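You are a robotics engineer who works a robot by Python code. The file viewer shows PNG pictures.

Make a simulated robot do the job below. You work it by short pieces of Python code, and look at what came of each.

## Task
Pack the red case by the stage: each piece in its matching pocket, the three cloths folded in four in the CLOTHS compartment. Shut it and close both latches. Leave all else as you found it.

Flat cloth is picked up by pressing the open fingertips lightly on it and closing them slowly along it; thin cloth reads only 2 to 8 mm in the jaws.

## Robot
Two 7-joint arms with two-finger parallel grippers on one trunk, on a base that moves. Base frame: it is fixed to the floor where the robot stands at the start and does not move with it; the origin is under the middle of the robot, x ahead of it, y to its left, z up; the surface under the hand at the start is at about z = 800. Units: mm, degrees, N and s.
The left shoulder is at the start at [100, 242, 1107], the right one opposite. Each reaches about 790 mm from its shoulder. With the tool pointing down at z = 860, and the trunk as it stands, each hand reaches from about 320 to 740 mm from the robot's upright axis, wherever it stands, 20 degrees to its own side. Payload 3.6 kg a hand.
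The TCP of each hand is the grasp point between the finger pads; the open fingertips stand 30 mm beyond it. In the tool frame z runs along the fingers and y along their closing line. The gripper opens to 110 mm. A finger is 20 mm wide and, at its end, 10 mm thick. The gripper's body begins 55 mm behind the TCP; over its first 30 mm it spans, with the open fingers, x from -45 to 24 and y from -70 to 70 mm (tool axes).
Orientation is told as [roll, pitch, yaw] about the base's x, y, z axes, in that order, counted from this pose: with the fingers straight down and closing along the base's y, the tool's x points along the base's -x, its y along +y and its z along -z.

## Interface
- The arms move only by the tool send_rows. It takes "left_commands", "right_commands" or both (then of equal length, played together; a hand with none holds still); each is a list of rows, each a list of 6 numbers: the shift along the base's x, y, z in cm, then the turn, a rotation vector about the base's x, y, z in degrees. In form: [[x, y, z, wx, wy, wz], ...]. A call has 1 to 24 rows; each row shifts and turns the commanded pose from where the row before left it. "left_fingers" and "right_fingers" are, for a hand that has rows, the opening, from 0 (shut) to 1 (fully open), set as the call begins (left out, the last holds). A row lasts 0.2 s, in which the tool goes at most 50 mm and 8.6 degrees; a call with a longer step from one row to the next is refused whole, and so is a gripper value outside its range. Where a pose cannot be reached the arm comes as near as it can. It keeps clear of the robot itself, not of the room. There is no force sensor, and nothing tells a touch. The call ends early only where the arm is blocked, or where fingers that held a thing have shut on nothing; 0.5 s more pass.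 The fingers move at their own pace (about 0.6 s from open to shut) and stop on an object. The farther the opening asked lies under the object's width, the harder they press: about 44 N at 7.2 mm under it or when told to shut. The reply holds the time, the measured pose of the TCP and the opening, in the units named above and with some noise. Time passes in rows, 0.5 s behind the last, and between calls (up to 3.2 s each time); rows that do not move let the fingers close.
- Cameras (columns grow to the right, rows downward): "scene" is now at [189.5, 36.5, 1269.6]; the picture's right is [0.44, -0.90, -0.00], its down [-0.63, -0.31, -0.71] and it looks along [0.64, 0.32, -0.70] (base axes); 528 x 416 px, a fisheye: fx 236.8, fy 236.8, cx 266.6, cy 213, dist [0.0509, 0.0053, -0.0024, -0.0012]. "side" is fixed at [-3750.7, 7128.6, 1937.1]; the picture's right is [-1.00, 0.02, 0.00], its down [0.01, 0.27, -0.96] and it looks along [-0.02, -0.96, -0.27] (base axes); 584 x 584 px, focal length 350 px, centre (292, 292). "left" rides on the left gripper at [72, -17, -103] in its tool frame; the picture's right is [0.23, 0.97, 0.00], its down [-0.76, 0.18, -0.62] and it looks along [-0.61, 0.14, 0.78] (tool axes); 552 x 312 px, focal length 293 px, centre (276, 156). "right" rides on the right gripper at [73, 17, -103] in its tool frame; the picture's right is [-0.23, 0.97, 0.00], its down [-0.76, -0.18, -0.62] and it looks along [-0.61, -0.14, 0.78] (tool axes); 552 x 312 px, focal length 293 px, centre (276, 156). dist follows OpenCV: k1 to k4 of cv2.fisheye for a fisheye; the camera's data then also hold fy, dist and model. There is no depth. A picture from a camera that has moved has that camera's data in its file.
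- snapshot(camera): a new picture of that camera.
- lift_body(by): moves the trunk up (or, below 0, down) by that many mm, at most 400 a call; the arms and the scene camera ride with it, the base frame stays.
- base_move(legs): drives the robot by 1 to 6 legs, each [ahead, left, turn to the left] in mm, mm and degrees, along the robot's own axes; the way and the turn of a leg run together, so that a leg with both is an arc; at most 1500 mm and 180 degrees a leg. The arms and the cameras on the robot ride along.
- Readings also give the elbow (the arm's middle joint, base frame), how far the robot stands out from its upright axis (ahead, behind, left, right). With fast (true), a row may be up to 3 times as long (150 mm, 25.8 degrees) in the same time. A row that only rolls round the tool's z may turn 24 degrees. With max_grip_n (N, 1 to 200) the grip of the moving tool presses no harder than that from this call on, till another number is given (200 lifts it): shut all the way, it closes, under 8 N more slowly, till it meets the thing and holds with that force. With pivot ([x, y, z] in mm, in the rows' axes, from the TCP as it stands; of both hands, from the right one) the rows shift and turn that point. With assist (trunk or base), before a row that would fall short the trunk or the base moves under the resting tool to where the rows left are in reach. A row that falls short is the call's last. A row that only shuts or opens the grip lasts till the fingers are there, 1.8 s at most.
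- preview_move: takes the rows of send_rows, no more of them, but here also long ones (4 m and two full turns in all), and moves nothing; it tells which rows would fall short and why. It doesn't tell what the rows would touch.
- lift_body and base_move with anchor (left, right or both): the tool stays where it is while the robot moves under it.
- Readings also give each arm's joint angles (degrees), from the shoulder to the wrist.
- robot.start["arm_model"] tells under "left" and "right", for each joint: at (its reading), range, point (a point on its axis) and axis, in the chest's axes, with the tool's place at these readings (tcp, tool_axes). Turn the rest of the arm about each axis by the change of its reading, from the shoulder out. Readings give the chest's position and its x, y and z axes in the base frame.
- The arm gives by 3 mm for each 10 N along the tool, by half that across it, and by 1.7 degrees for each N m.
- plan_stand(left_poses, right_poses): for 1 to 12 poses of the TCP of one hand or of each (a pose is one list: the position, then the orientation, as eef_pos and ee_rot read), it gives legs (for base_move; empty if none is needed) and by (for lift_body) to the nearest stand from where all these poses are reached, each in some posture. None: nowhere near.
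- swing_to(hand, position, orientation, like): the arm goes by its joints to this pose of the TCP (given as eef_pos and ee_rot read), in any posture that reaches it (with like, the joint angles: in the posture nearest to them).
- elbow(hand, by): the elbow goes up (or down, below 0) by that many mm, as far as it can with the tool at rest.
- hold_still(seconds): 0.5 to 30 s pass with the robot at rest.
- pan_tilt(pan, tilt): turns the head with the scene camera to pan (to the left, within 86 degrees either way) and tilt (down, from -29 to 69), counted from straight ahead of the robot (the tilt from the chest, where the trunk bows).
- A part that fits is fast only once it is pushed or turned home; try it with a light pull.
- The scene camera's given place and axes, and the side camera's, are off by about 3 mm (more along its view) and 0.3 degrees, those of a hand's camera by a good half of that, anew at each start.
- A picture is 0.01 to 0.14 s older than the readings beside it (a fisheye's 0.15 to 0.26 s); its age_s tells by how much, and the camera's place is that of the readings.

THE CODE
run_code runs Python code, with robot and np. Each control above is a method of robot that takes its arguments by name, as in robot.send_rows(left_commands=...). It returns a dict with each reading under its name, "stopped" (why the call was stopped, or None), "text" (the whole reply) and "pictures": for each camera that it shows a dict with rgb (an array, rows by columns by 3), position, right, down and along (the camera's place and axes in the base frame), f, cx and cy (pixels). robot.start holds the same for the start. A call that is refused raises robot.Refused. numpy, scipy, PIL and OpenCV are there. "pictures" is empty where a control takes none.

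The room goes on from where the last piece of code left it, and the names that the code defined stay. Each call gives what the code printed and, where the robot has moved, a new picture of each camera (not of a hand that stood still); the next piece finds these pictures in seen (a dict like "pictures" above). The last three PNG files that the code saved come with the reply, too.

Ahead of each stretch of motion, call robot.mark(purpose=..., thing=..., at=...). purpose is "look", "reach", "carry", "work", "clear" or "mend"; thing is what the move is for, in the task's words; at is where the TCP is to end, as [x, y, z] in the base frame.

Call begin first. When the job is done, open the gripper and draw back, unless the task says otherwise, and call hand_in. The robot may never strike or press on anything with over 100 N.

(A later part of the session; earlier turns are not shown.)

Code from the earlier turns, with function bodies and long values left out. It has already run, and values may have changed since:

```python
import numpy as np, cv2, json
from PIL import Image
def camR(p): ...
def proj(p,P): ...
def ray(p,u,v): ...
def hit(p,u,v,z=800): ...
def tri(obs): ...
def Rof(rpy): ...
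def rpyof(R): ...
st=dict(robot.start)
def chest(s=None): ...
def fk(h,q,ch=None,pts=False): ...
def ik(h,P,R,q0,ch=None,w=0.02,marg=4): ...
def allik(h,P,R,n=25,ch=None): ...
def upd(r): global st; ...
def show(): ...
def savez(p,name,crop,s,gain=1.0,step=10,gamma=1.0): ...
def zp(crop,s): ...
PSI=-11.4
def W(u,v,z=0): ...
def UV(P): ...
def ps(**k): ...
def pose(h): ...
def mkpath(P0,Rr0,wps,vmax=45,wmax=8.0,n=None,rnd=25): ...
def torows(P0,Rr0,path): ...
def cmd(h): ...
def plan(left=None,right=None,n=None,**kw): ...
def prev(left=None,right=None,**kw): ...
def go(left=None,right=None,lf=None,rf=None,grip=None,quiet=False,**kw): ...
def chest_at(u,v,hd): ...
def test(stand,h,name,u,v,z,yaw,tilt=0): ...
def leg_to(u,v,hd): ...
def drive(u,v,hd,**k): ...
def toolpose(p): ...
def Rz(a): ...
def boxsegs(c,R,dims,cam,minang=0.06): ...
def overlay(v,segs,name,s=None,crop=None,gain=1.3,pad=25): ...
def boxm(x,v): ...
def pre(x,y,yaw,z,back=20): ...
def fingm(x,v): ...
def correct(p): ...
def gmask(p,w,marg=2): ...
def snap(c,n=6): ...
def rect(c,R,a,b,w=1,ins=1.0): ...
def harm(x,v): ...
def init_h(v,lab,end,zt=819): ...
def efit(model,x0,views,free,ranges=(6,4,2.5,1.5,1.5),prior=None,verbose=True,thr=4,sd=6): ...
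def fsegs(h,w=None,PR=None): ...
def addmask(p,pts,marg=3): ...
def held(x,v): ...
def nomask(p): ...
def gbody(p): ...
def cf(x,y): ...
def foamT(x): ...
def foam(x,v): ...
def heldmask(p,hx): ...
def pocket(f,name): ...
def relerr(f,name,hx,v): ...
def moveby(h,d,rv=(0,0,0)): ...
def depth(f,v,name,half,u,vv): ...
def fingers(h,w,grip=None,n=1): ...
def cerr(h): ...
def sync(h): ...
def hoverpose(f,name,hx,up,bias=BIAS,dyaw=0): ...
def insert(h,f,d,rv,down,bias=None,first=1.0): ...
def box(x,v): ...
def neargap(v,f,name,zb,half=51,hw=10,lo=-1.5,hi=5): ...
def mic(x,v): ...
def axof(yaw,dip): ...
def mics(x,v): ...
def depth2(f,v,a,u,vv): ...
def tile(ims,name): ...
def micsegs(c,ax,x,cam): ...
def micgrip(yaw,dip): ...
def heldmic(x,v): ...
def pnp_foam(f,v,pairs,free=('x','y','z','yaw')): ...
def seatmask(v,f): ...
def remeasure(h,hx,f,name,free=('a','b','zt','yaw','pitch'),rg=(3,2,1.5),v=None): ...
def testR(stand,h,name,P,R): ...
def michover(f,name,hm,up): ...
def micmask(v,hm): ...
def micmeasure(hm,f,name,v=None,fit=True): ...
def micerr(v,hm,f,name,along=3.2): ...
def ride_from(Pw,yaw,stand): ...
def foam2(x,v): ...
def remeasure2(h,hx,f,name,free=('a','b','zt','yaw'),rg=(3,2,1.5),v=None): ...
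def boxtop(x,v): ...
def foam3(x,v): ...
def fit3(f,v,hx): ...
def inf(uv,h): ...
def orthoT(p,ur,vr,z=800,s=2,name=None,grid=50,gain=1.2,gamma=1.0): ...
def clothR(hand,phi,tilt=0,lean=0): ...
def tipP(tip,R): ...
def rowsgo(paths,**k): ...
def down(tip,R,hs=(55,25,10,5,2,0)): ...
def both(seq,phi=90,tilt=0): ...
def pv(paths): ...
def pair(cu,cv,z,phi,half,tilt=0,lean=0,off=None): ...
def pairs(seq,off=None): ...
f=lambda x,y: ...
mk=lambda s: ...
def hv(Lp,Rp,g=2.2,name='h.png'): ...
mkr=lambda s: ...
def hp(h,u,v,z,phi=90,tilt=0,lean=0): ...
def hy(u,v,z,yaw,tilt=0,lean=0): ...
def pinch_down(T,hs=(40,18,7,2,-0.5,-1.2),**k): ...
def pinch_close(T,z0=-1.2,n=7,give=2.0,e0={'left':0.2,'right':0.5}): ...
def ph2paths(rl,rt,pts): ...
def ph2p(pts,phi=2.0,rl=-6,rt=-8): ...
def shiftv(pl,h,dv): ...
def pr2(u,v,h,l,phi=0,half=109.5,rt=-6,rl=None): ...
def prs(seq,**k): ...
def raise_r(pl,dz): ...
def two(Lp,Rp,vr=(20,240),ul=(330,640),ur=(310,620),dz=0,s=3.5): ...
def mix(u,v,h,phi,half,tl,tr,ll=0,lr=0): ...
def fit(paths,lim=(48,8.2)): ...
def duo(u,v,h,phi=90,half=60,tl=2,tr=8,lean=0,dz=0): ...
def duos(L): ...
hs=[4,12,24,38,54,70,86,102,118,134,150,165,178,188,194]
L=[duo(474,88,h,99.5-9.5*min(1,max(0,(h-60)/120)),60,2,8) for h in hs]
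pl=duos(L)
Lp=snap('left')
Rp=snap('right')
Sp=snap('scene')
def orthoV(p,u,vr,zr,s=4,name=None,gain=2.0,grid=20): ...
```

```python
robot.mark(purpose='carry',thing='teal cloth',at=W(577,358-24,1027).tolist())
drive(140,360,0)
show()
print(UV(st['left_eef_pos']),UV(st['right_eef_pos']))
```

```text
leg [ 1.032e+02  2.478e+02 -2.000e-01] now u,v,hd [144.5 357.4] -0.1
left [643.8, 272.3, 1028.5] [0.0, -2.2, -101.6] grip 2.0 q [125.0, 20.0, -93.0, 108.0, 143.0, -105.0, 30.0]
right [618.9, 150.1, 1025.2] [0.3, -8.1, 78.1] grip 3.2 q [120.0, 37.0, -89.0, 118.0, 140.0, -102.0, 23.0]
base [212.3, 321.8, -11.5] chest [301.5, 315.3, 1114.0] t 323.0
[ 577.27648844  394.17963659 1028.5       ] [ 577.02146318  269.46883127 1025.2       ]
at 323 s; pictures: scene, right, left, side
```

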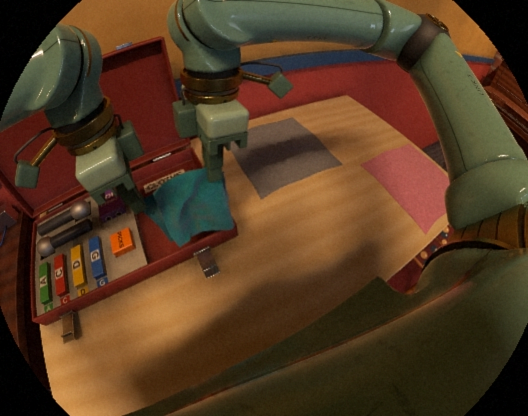

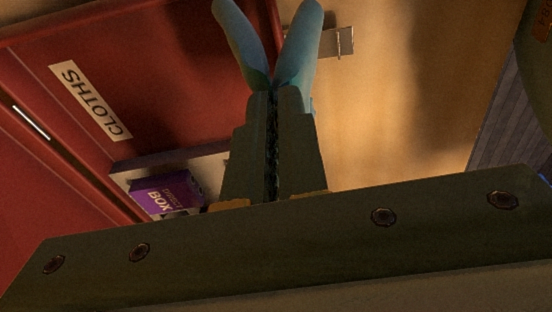

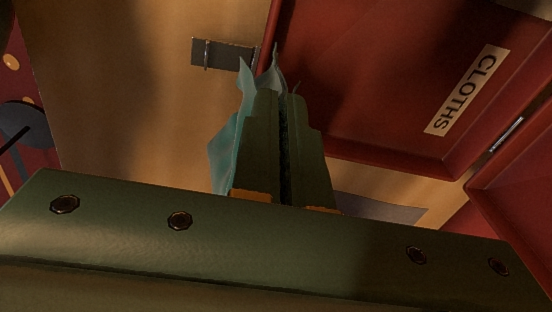

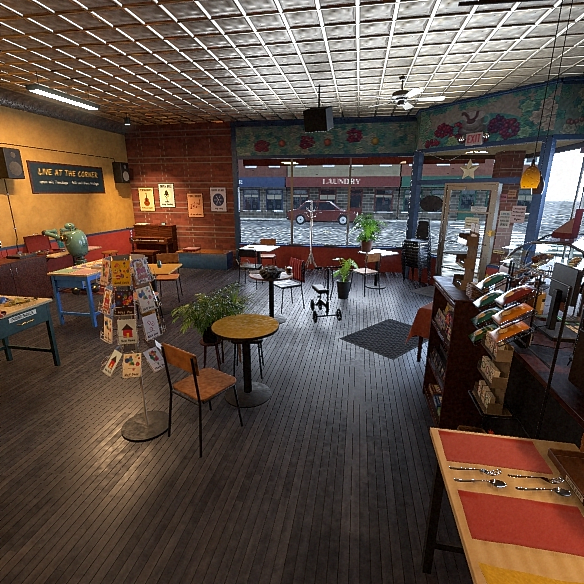

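```python
robot.mark(purpose='carry',thing='teal cloth',at=W(640,360,850).tolist())
cv=360
seq=[(582,334,194,0),(594,337,194,-1),(612,342,192,-3),(636,348,189,-5),(664,353,185,-7),(694,357,180,-10),(724,cv,173,-12),(752,cv,165,-14),(776,cv,156,-16),(794,cv,147,-17),(805,cv,139,-18),(810,cv,133,-18),(811,cv,130,-18)]
pl=duos([duo(u,v,h,90,60,2,8,l) for u,v,h,l in seq])
if pv(pl): rowsgo(pl)
```

```text
every row is in reach
left [801.6 419.1 962.5] err [-0.5 -1.9 -0.6] w 2.0 q [107, 13, -89, 70, 108, -98, -2] 326.6
right [801.8 294.1 959.2] err [-0.4 -1.7  0.1] w 3.1 q [104, 20, -85, 75, 107, -93, -8] 326.6
at 327 s; pictures: scene, right, left, side
```

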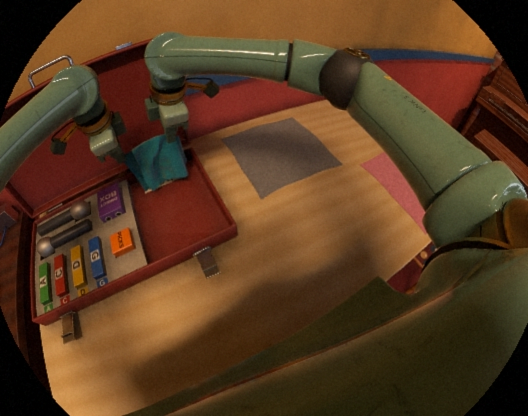

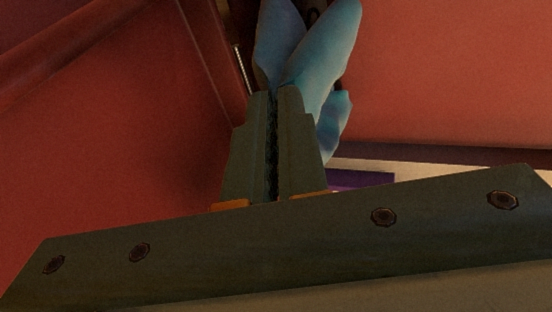

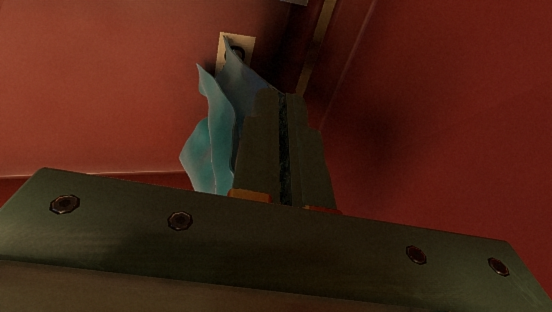

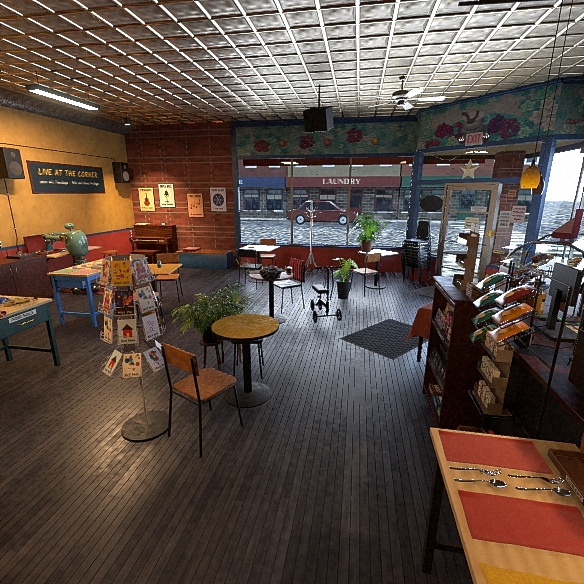

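```python
Lp=snap('left');Rp=snap('right');Sp=snap('scene')
hv(Lp,Rp)
savez(Sp,'s.png',(90,110,270,290),6,gain=2.4,gamma=0.8)
```

```text
at 327 s; pictures: h.png, s.png
```

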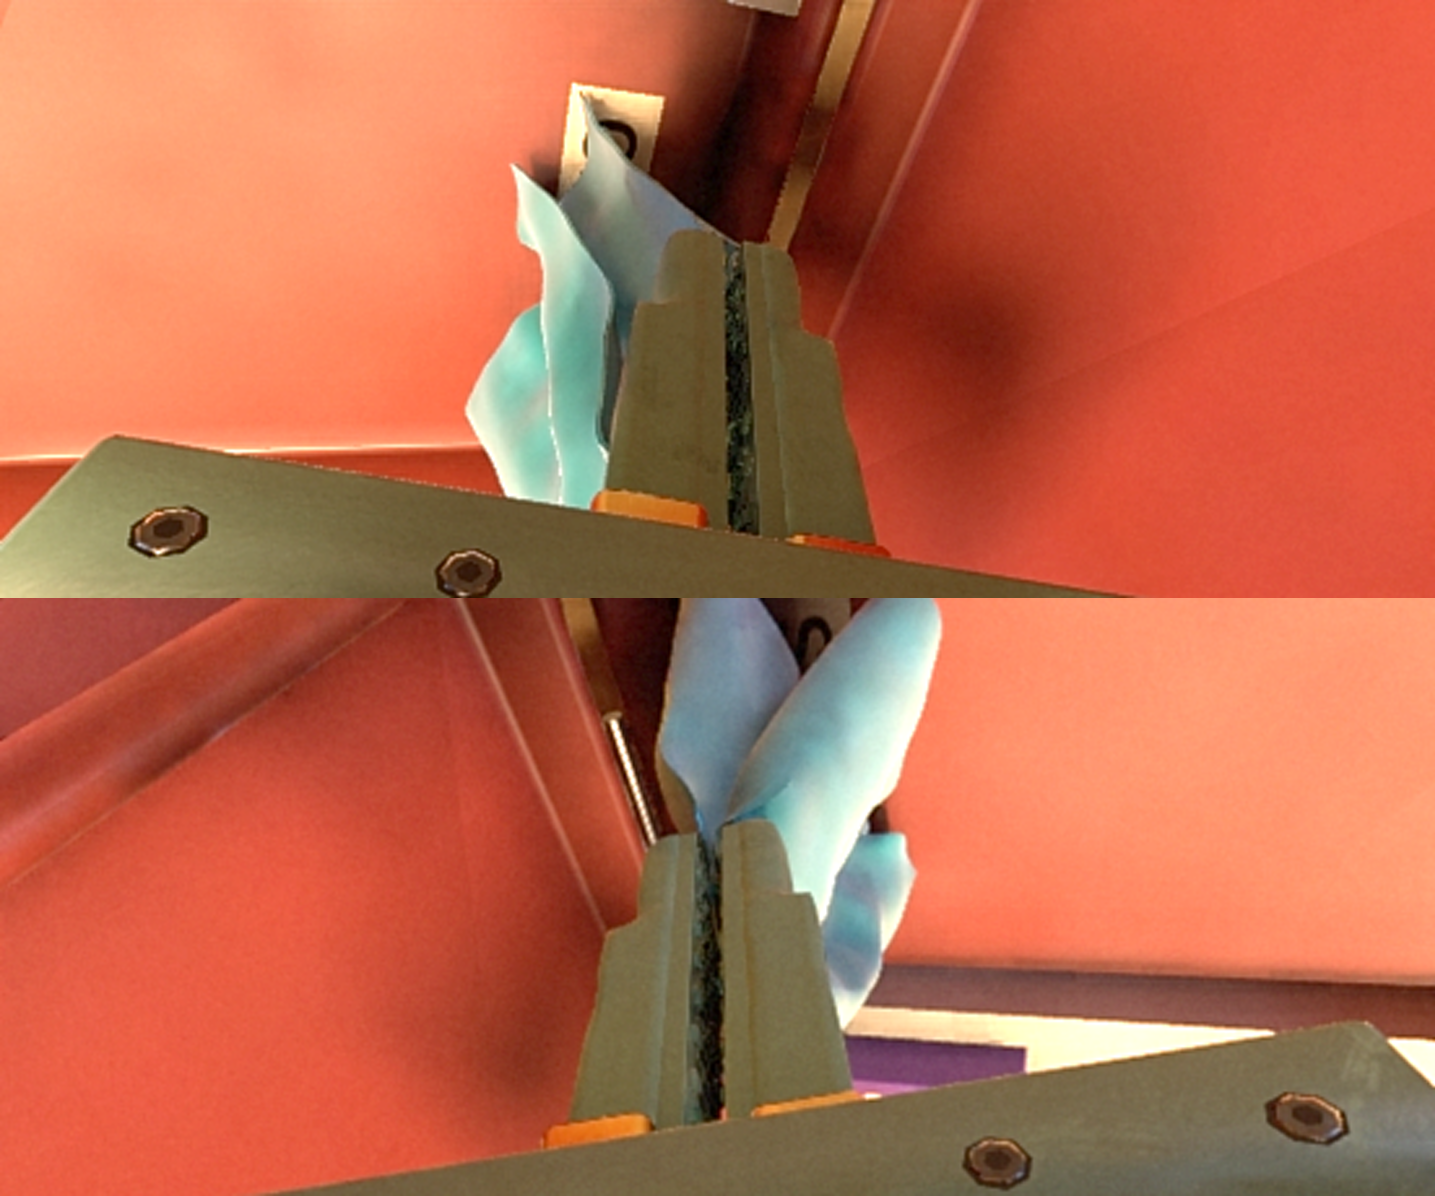

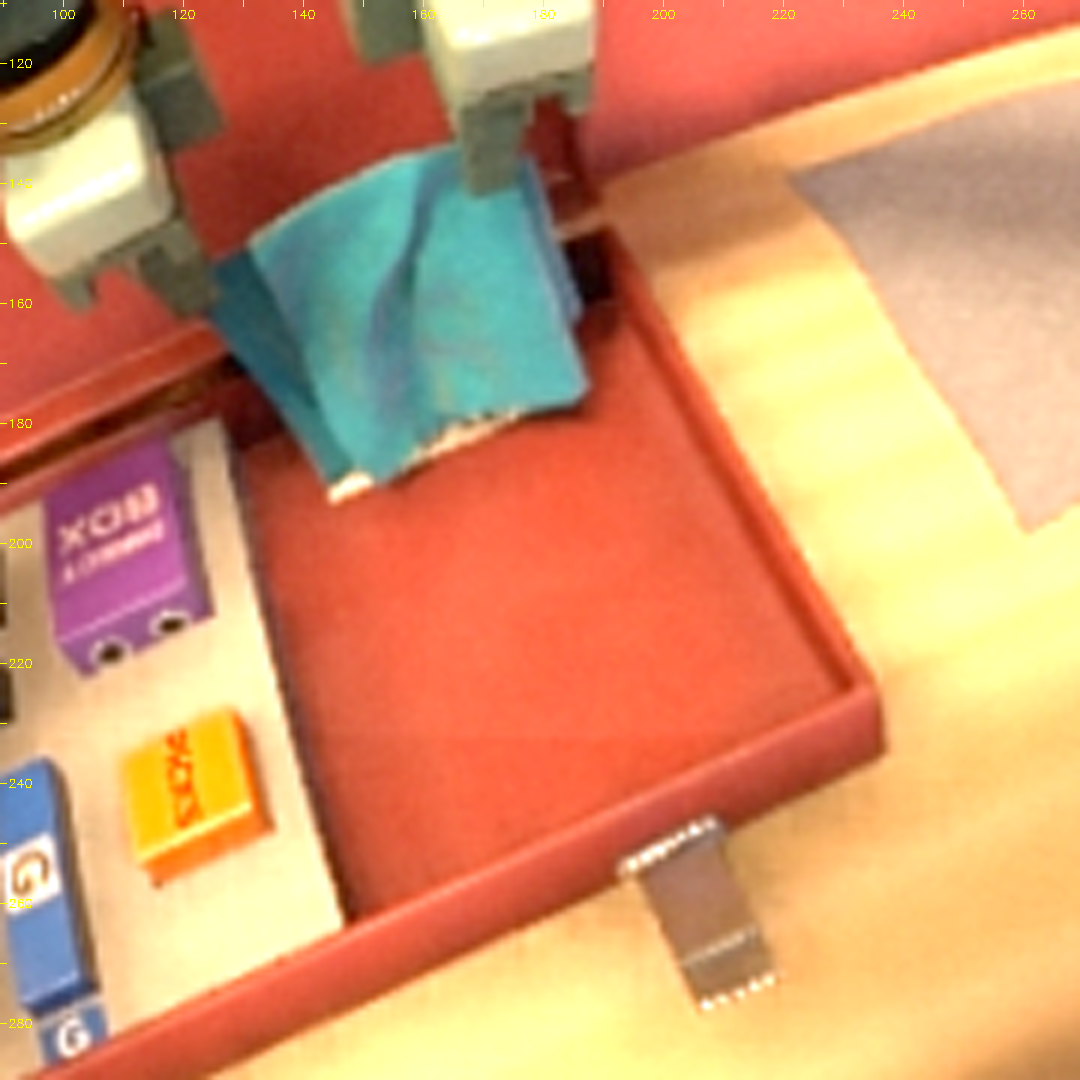

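```python
seq=[(806,124),(797,119),(786,115),(774,111),(762,107),(750,103),(739,98),(729,92),(720,86)]
pl=duos([duo(u,cv,h,90,60,2,8,-18) for u,h in seq])
if pv(pl): rowsgo(pl)
Lp=snap('left');Rp=snap('right');Sp=snap('scene')
hv(Lp,Rp)
savez(Sp,'s.png',(90,110,270,290),6,gain=2.4,gamma=0.8)
```

```text
every row is in reach
left [710.2 419.9 919.1] err [-0.7 -1.1 -0. ] w 2.0 q [106, 22, -94, 98, 104, -97, 17] 329.2
right [709.9 293.8 915. ] err [-1.3 -1.8 -0.1] w 3.1 q [101, 29, -90, 102, 100, -90, 10] 329.2
at 329 s; pictures: scene, right, left, side, h.png, s.png
```

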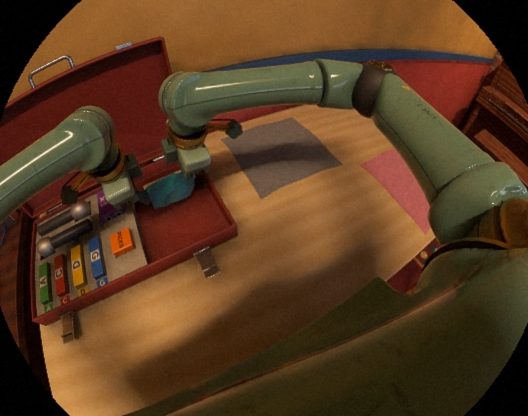

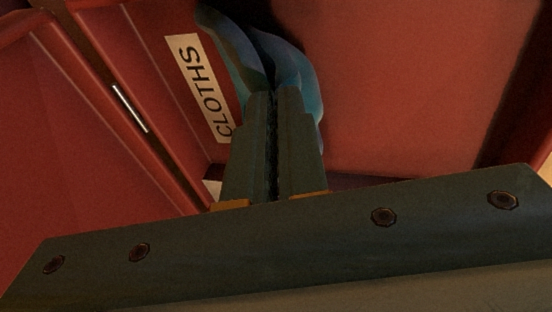

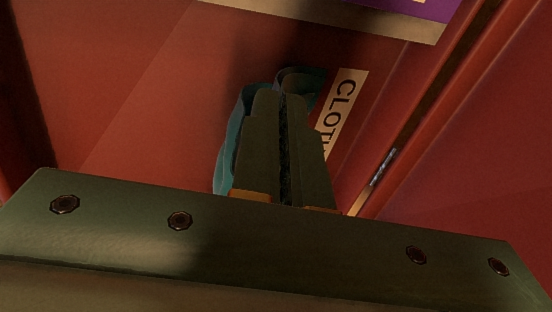

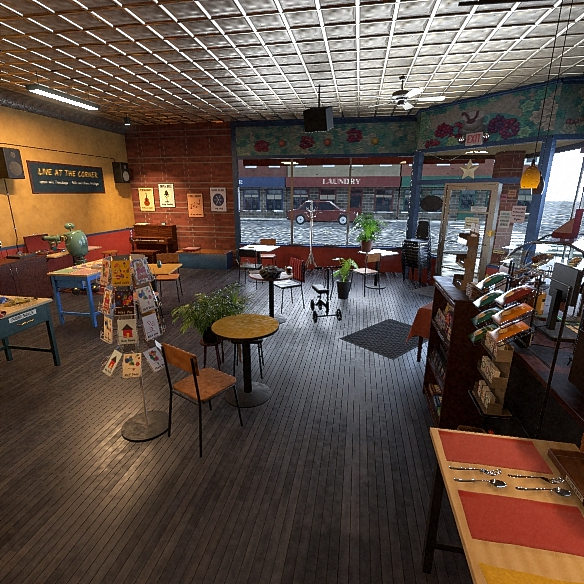

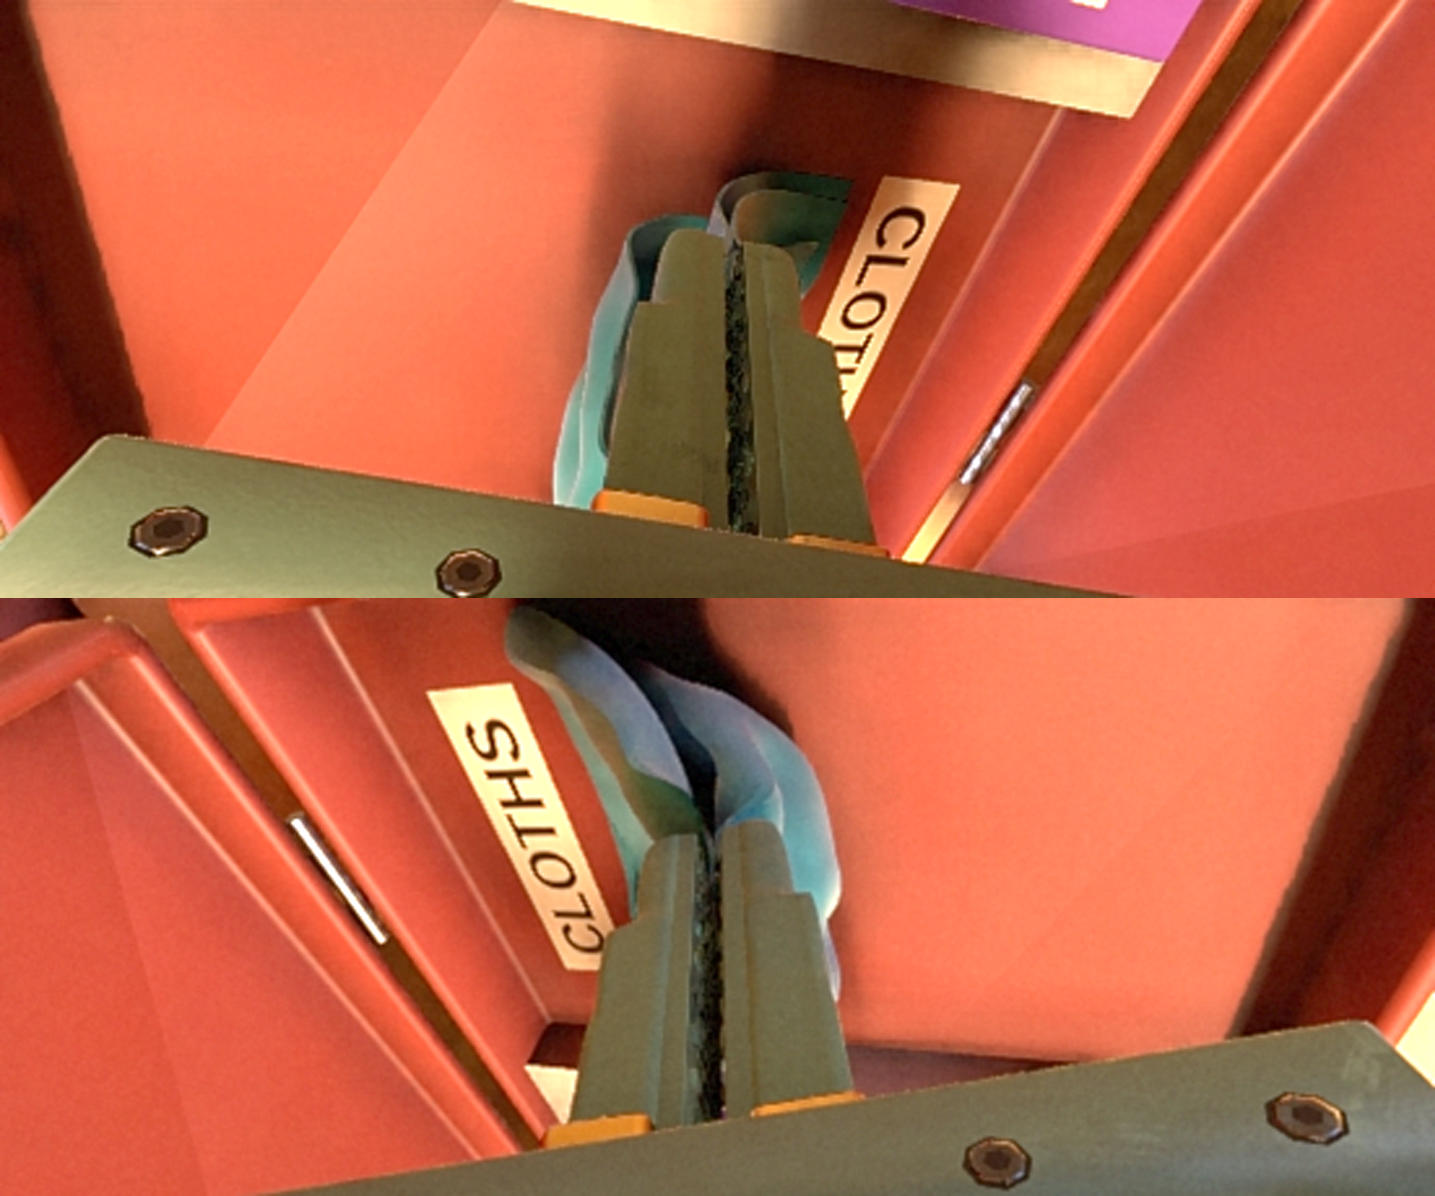

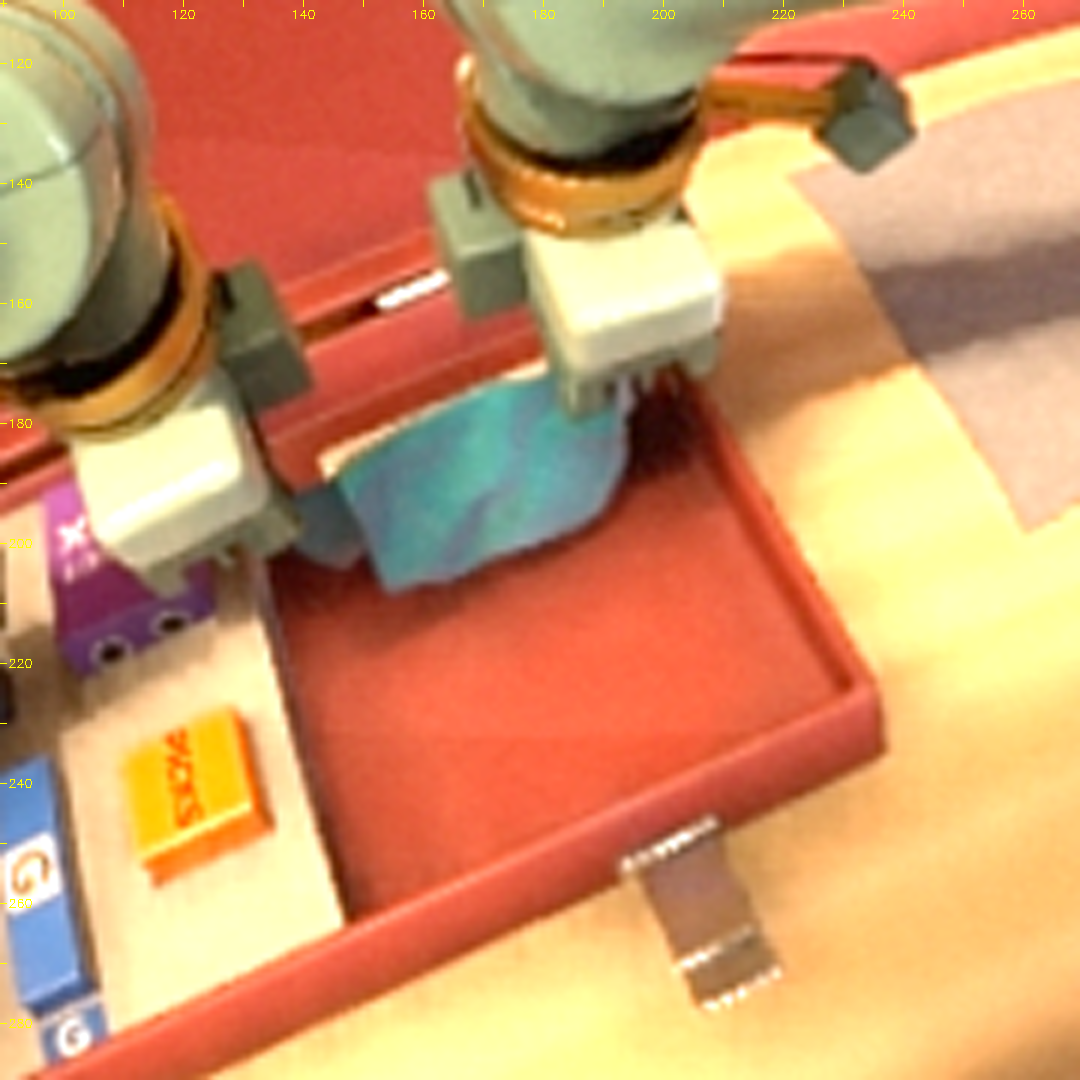

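```python
seq=[(710,79,-18),(699,71,-18),(688,62,-18),(677,53,-18),(666,44,-18),(656,36,-18),(647,29,-18),(640,24,-18),(637,22,-18)]
pl=duos([duo(u,cv+1,h,90,60,2,8,l,dz=4*(i/8)) for i,(u,h,l) in enumerate(seq)])
if pv(pl): rowsgo(pl)
Lp=snap('left');Rp=snap('right');Sp=snap('scene')
hv(Lp,Rp)
savez(Sp,'s.png',(90,110,270,290),6,gain=2.4,gamma=0.8)
```

```text
every row is in reach
left [626.7 421.  855.1] err [-1.3 -0.8 -0. ] w 2.0 q [100, 25, -100, 115, 93, -96, 34] 331.5
right [626.6 295.  855. ] err [-1.6 -1.6 -0.1] w 3.1 q [95, 32, -96, 119, 87, -90, 26] 331.5
at 332 s; pictures: scene, right, left, side, h.png, s.png
```

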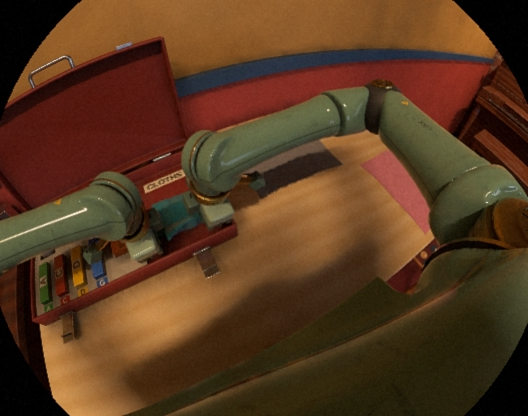

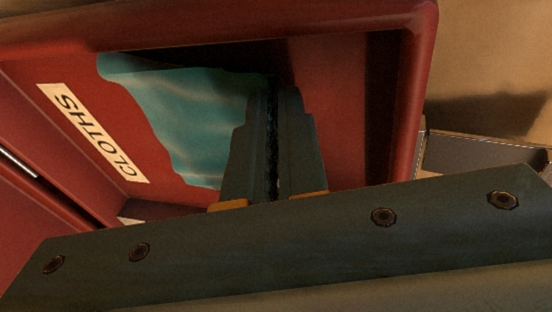

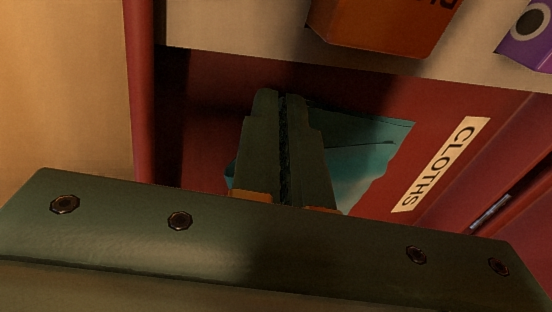

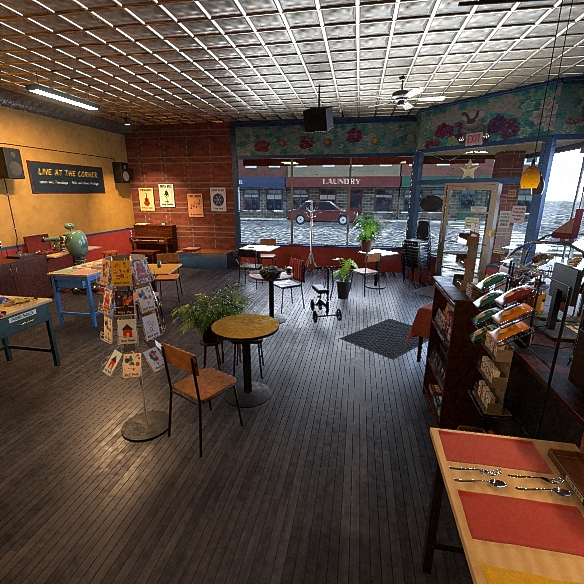

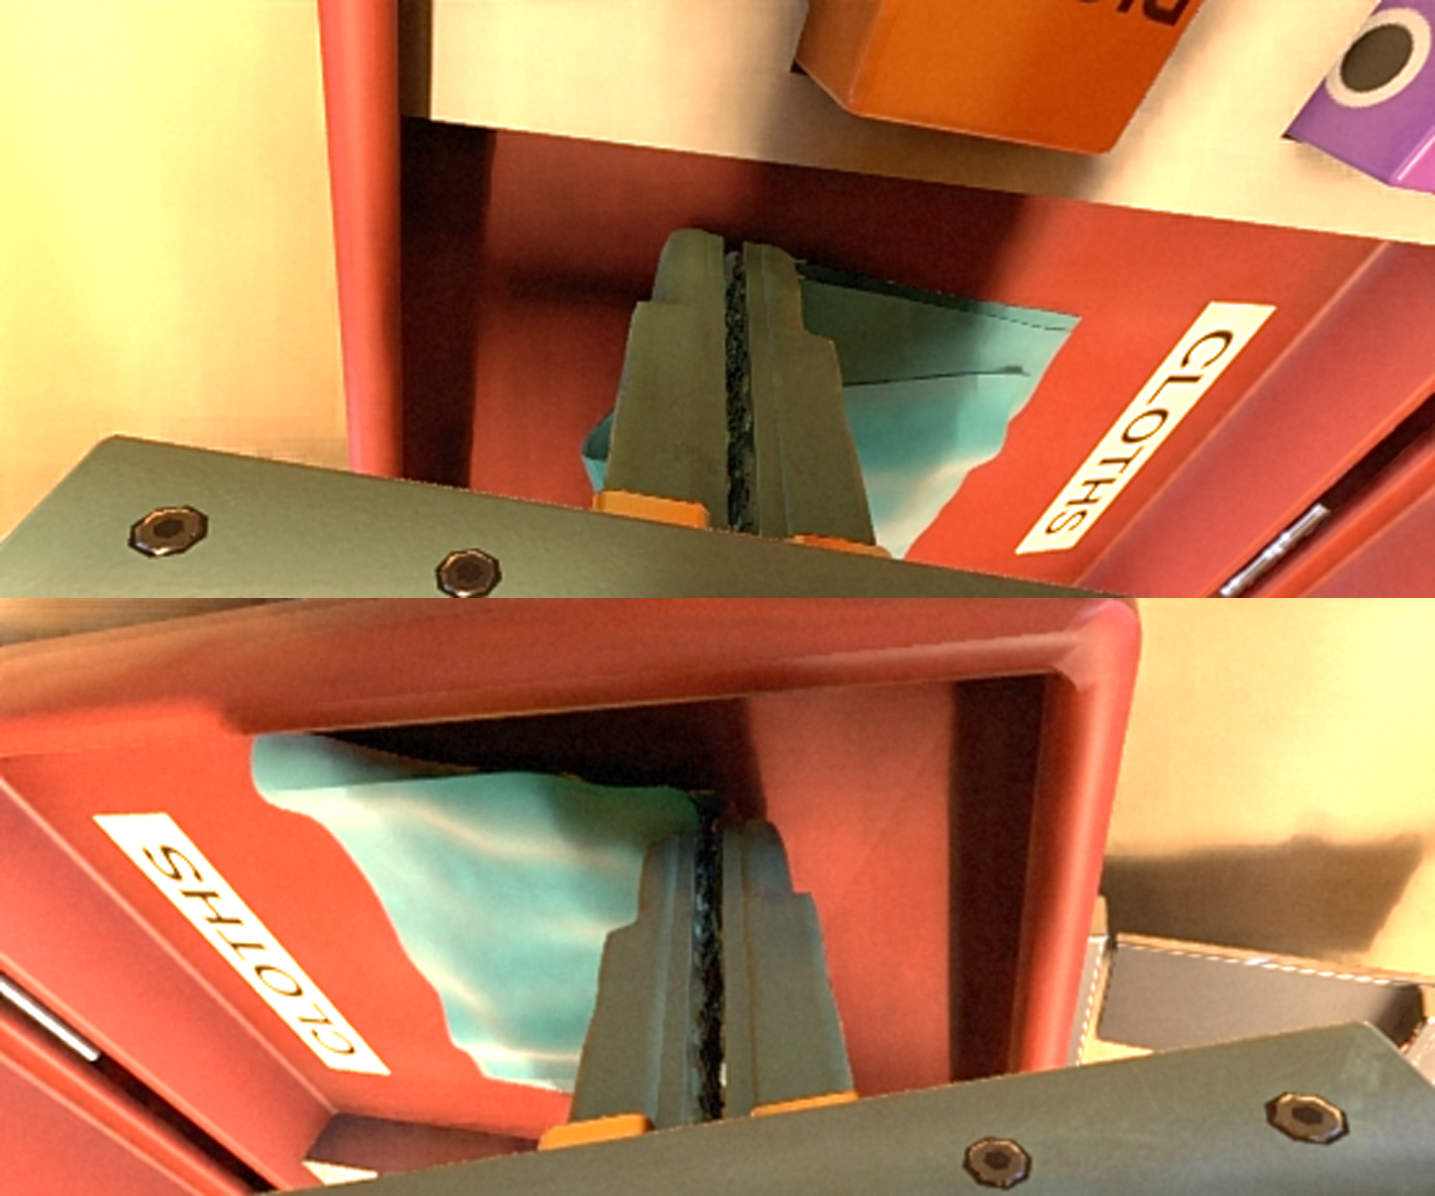

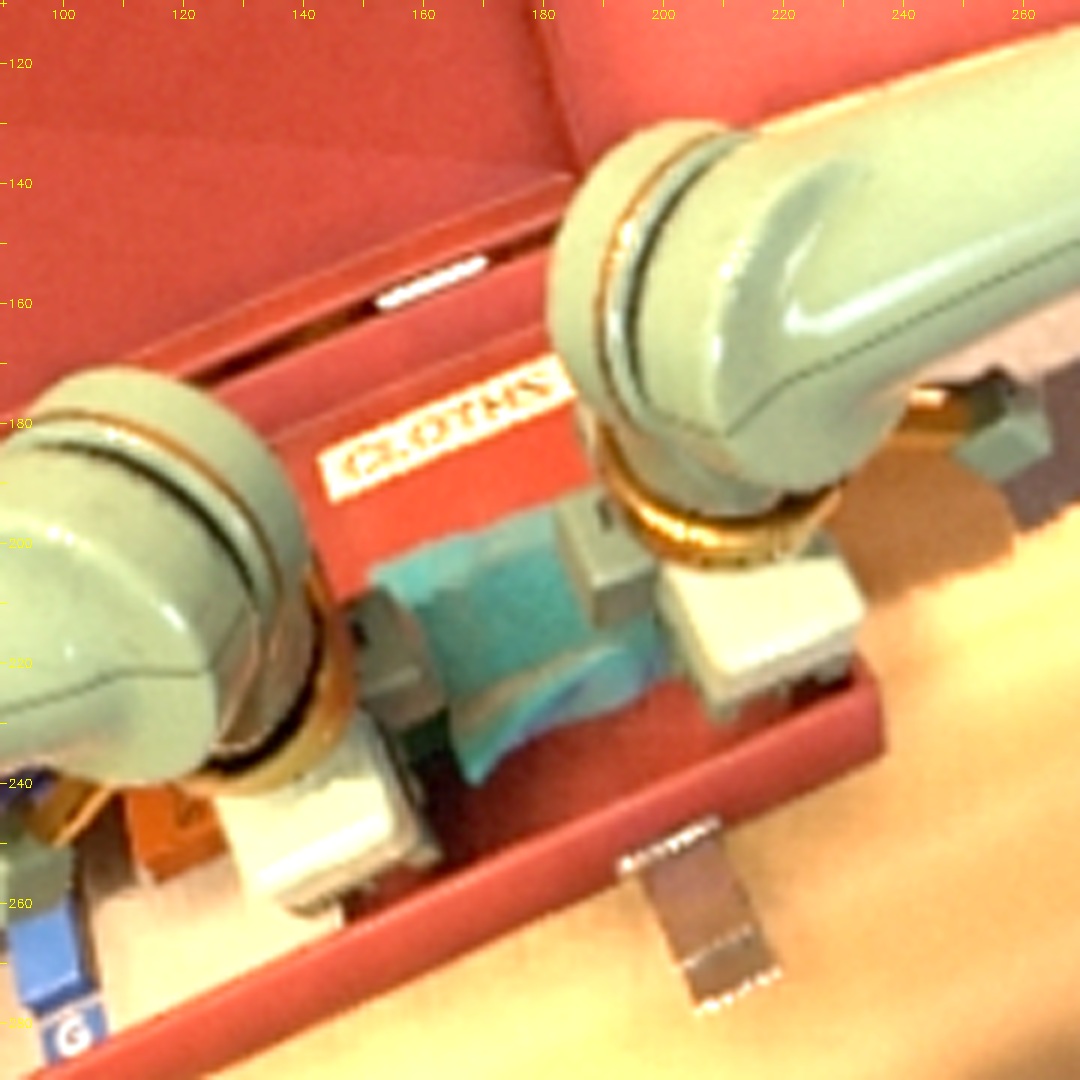

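```python
robot.mark(purpose='clear',thing='teal cloth',at=W(600,361,930).tolist())
a=duo(637,cv+1,22,90,60,2,8,-18,dz=4)
rowsgo({h:[a[h]]*2 for h in a},left_fingers=22/110,right_fingers=22/110)
Lp=snap('left');Rp=snap('right');hv(Lp,Rp,name='h0.png')
seq=[(633,28,-18),(628,37,-18),(622,50,-18),(615,68,-17),(608,88,-15)]
pl=duos([duo(u,cv+1,h,90,60+i*1.5,2,8,l,dz=4) for i,(u,h,l) in enumerate(seq)])
if pv(pl): rowsgo(pl)
Lp=snap('left');Rp=snap('right');Sp=snap('scene')
hv(Lp,Rp)
two(Lp,Rp,vr=(240,460),ul=(570,870),ur=(570,870),dz=10)
```

```text
left [626.5 421.3 855.4] err [-1.4 -0.4  0.3] w 22.1 q [100, 25, -101, 116, 93, -96, 34] 333.0
right [627.4 295.  855.5] err [-0.8 -1.7  0.4] w 22.1 q [95, 32, -96, 119, 87, -90, 26] 333.0
every row is in reach
left [600.  428.1 921.1] err [-0.2  0.1 -0.5] w 22.1 q [110, 26, -98, 121, 108, -100, 37] 334.6
right [599.9 289.9 920.9] err [-0.6 -0.8 -0.6] w 22.1 q [105, 34, -93, 125, 102, -95, 30] 334.6
at 335 s; pictures: scene, right, left, side, h0.png, h.png, a.png
```

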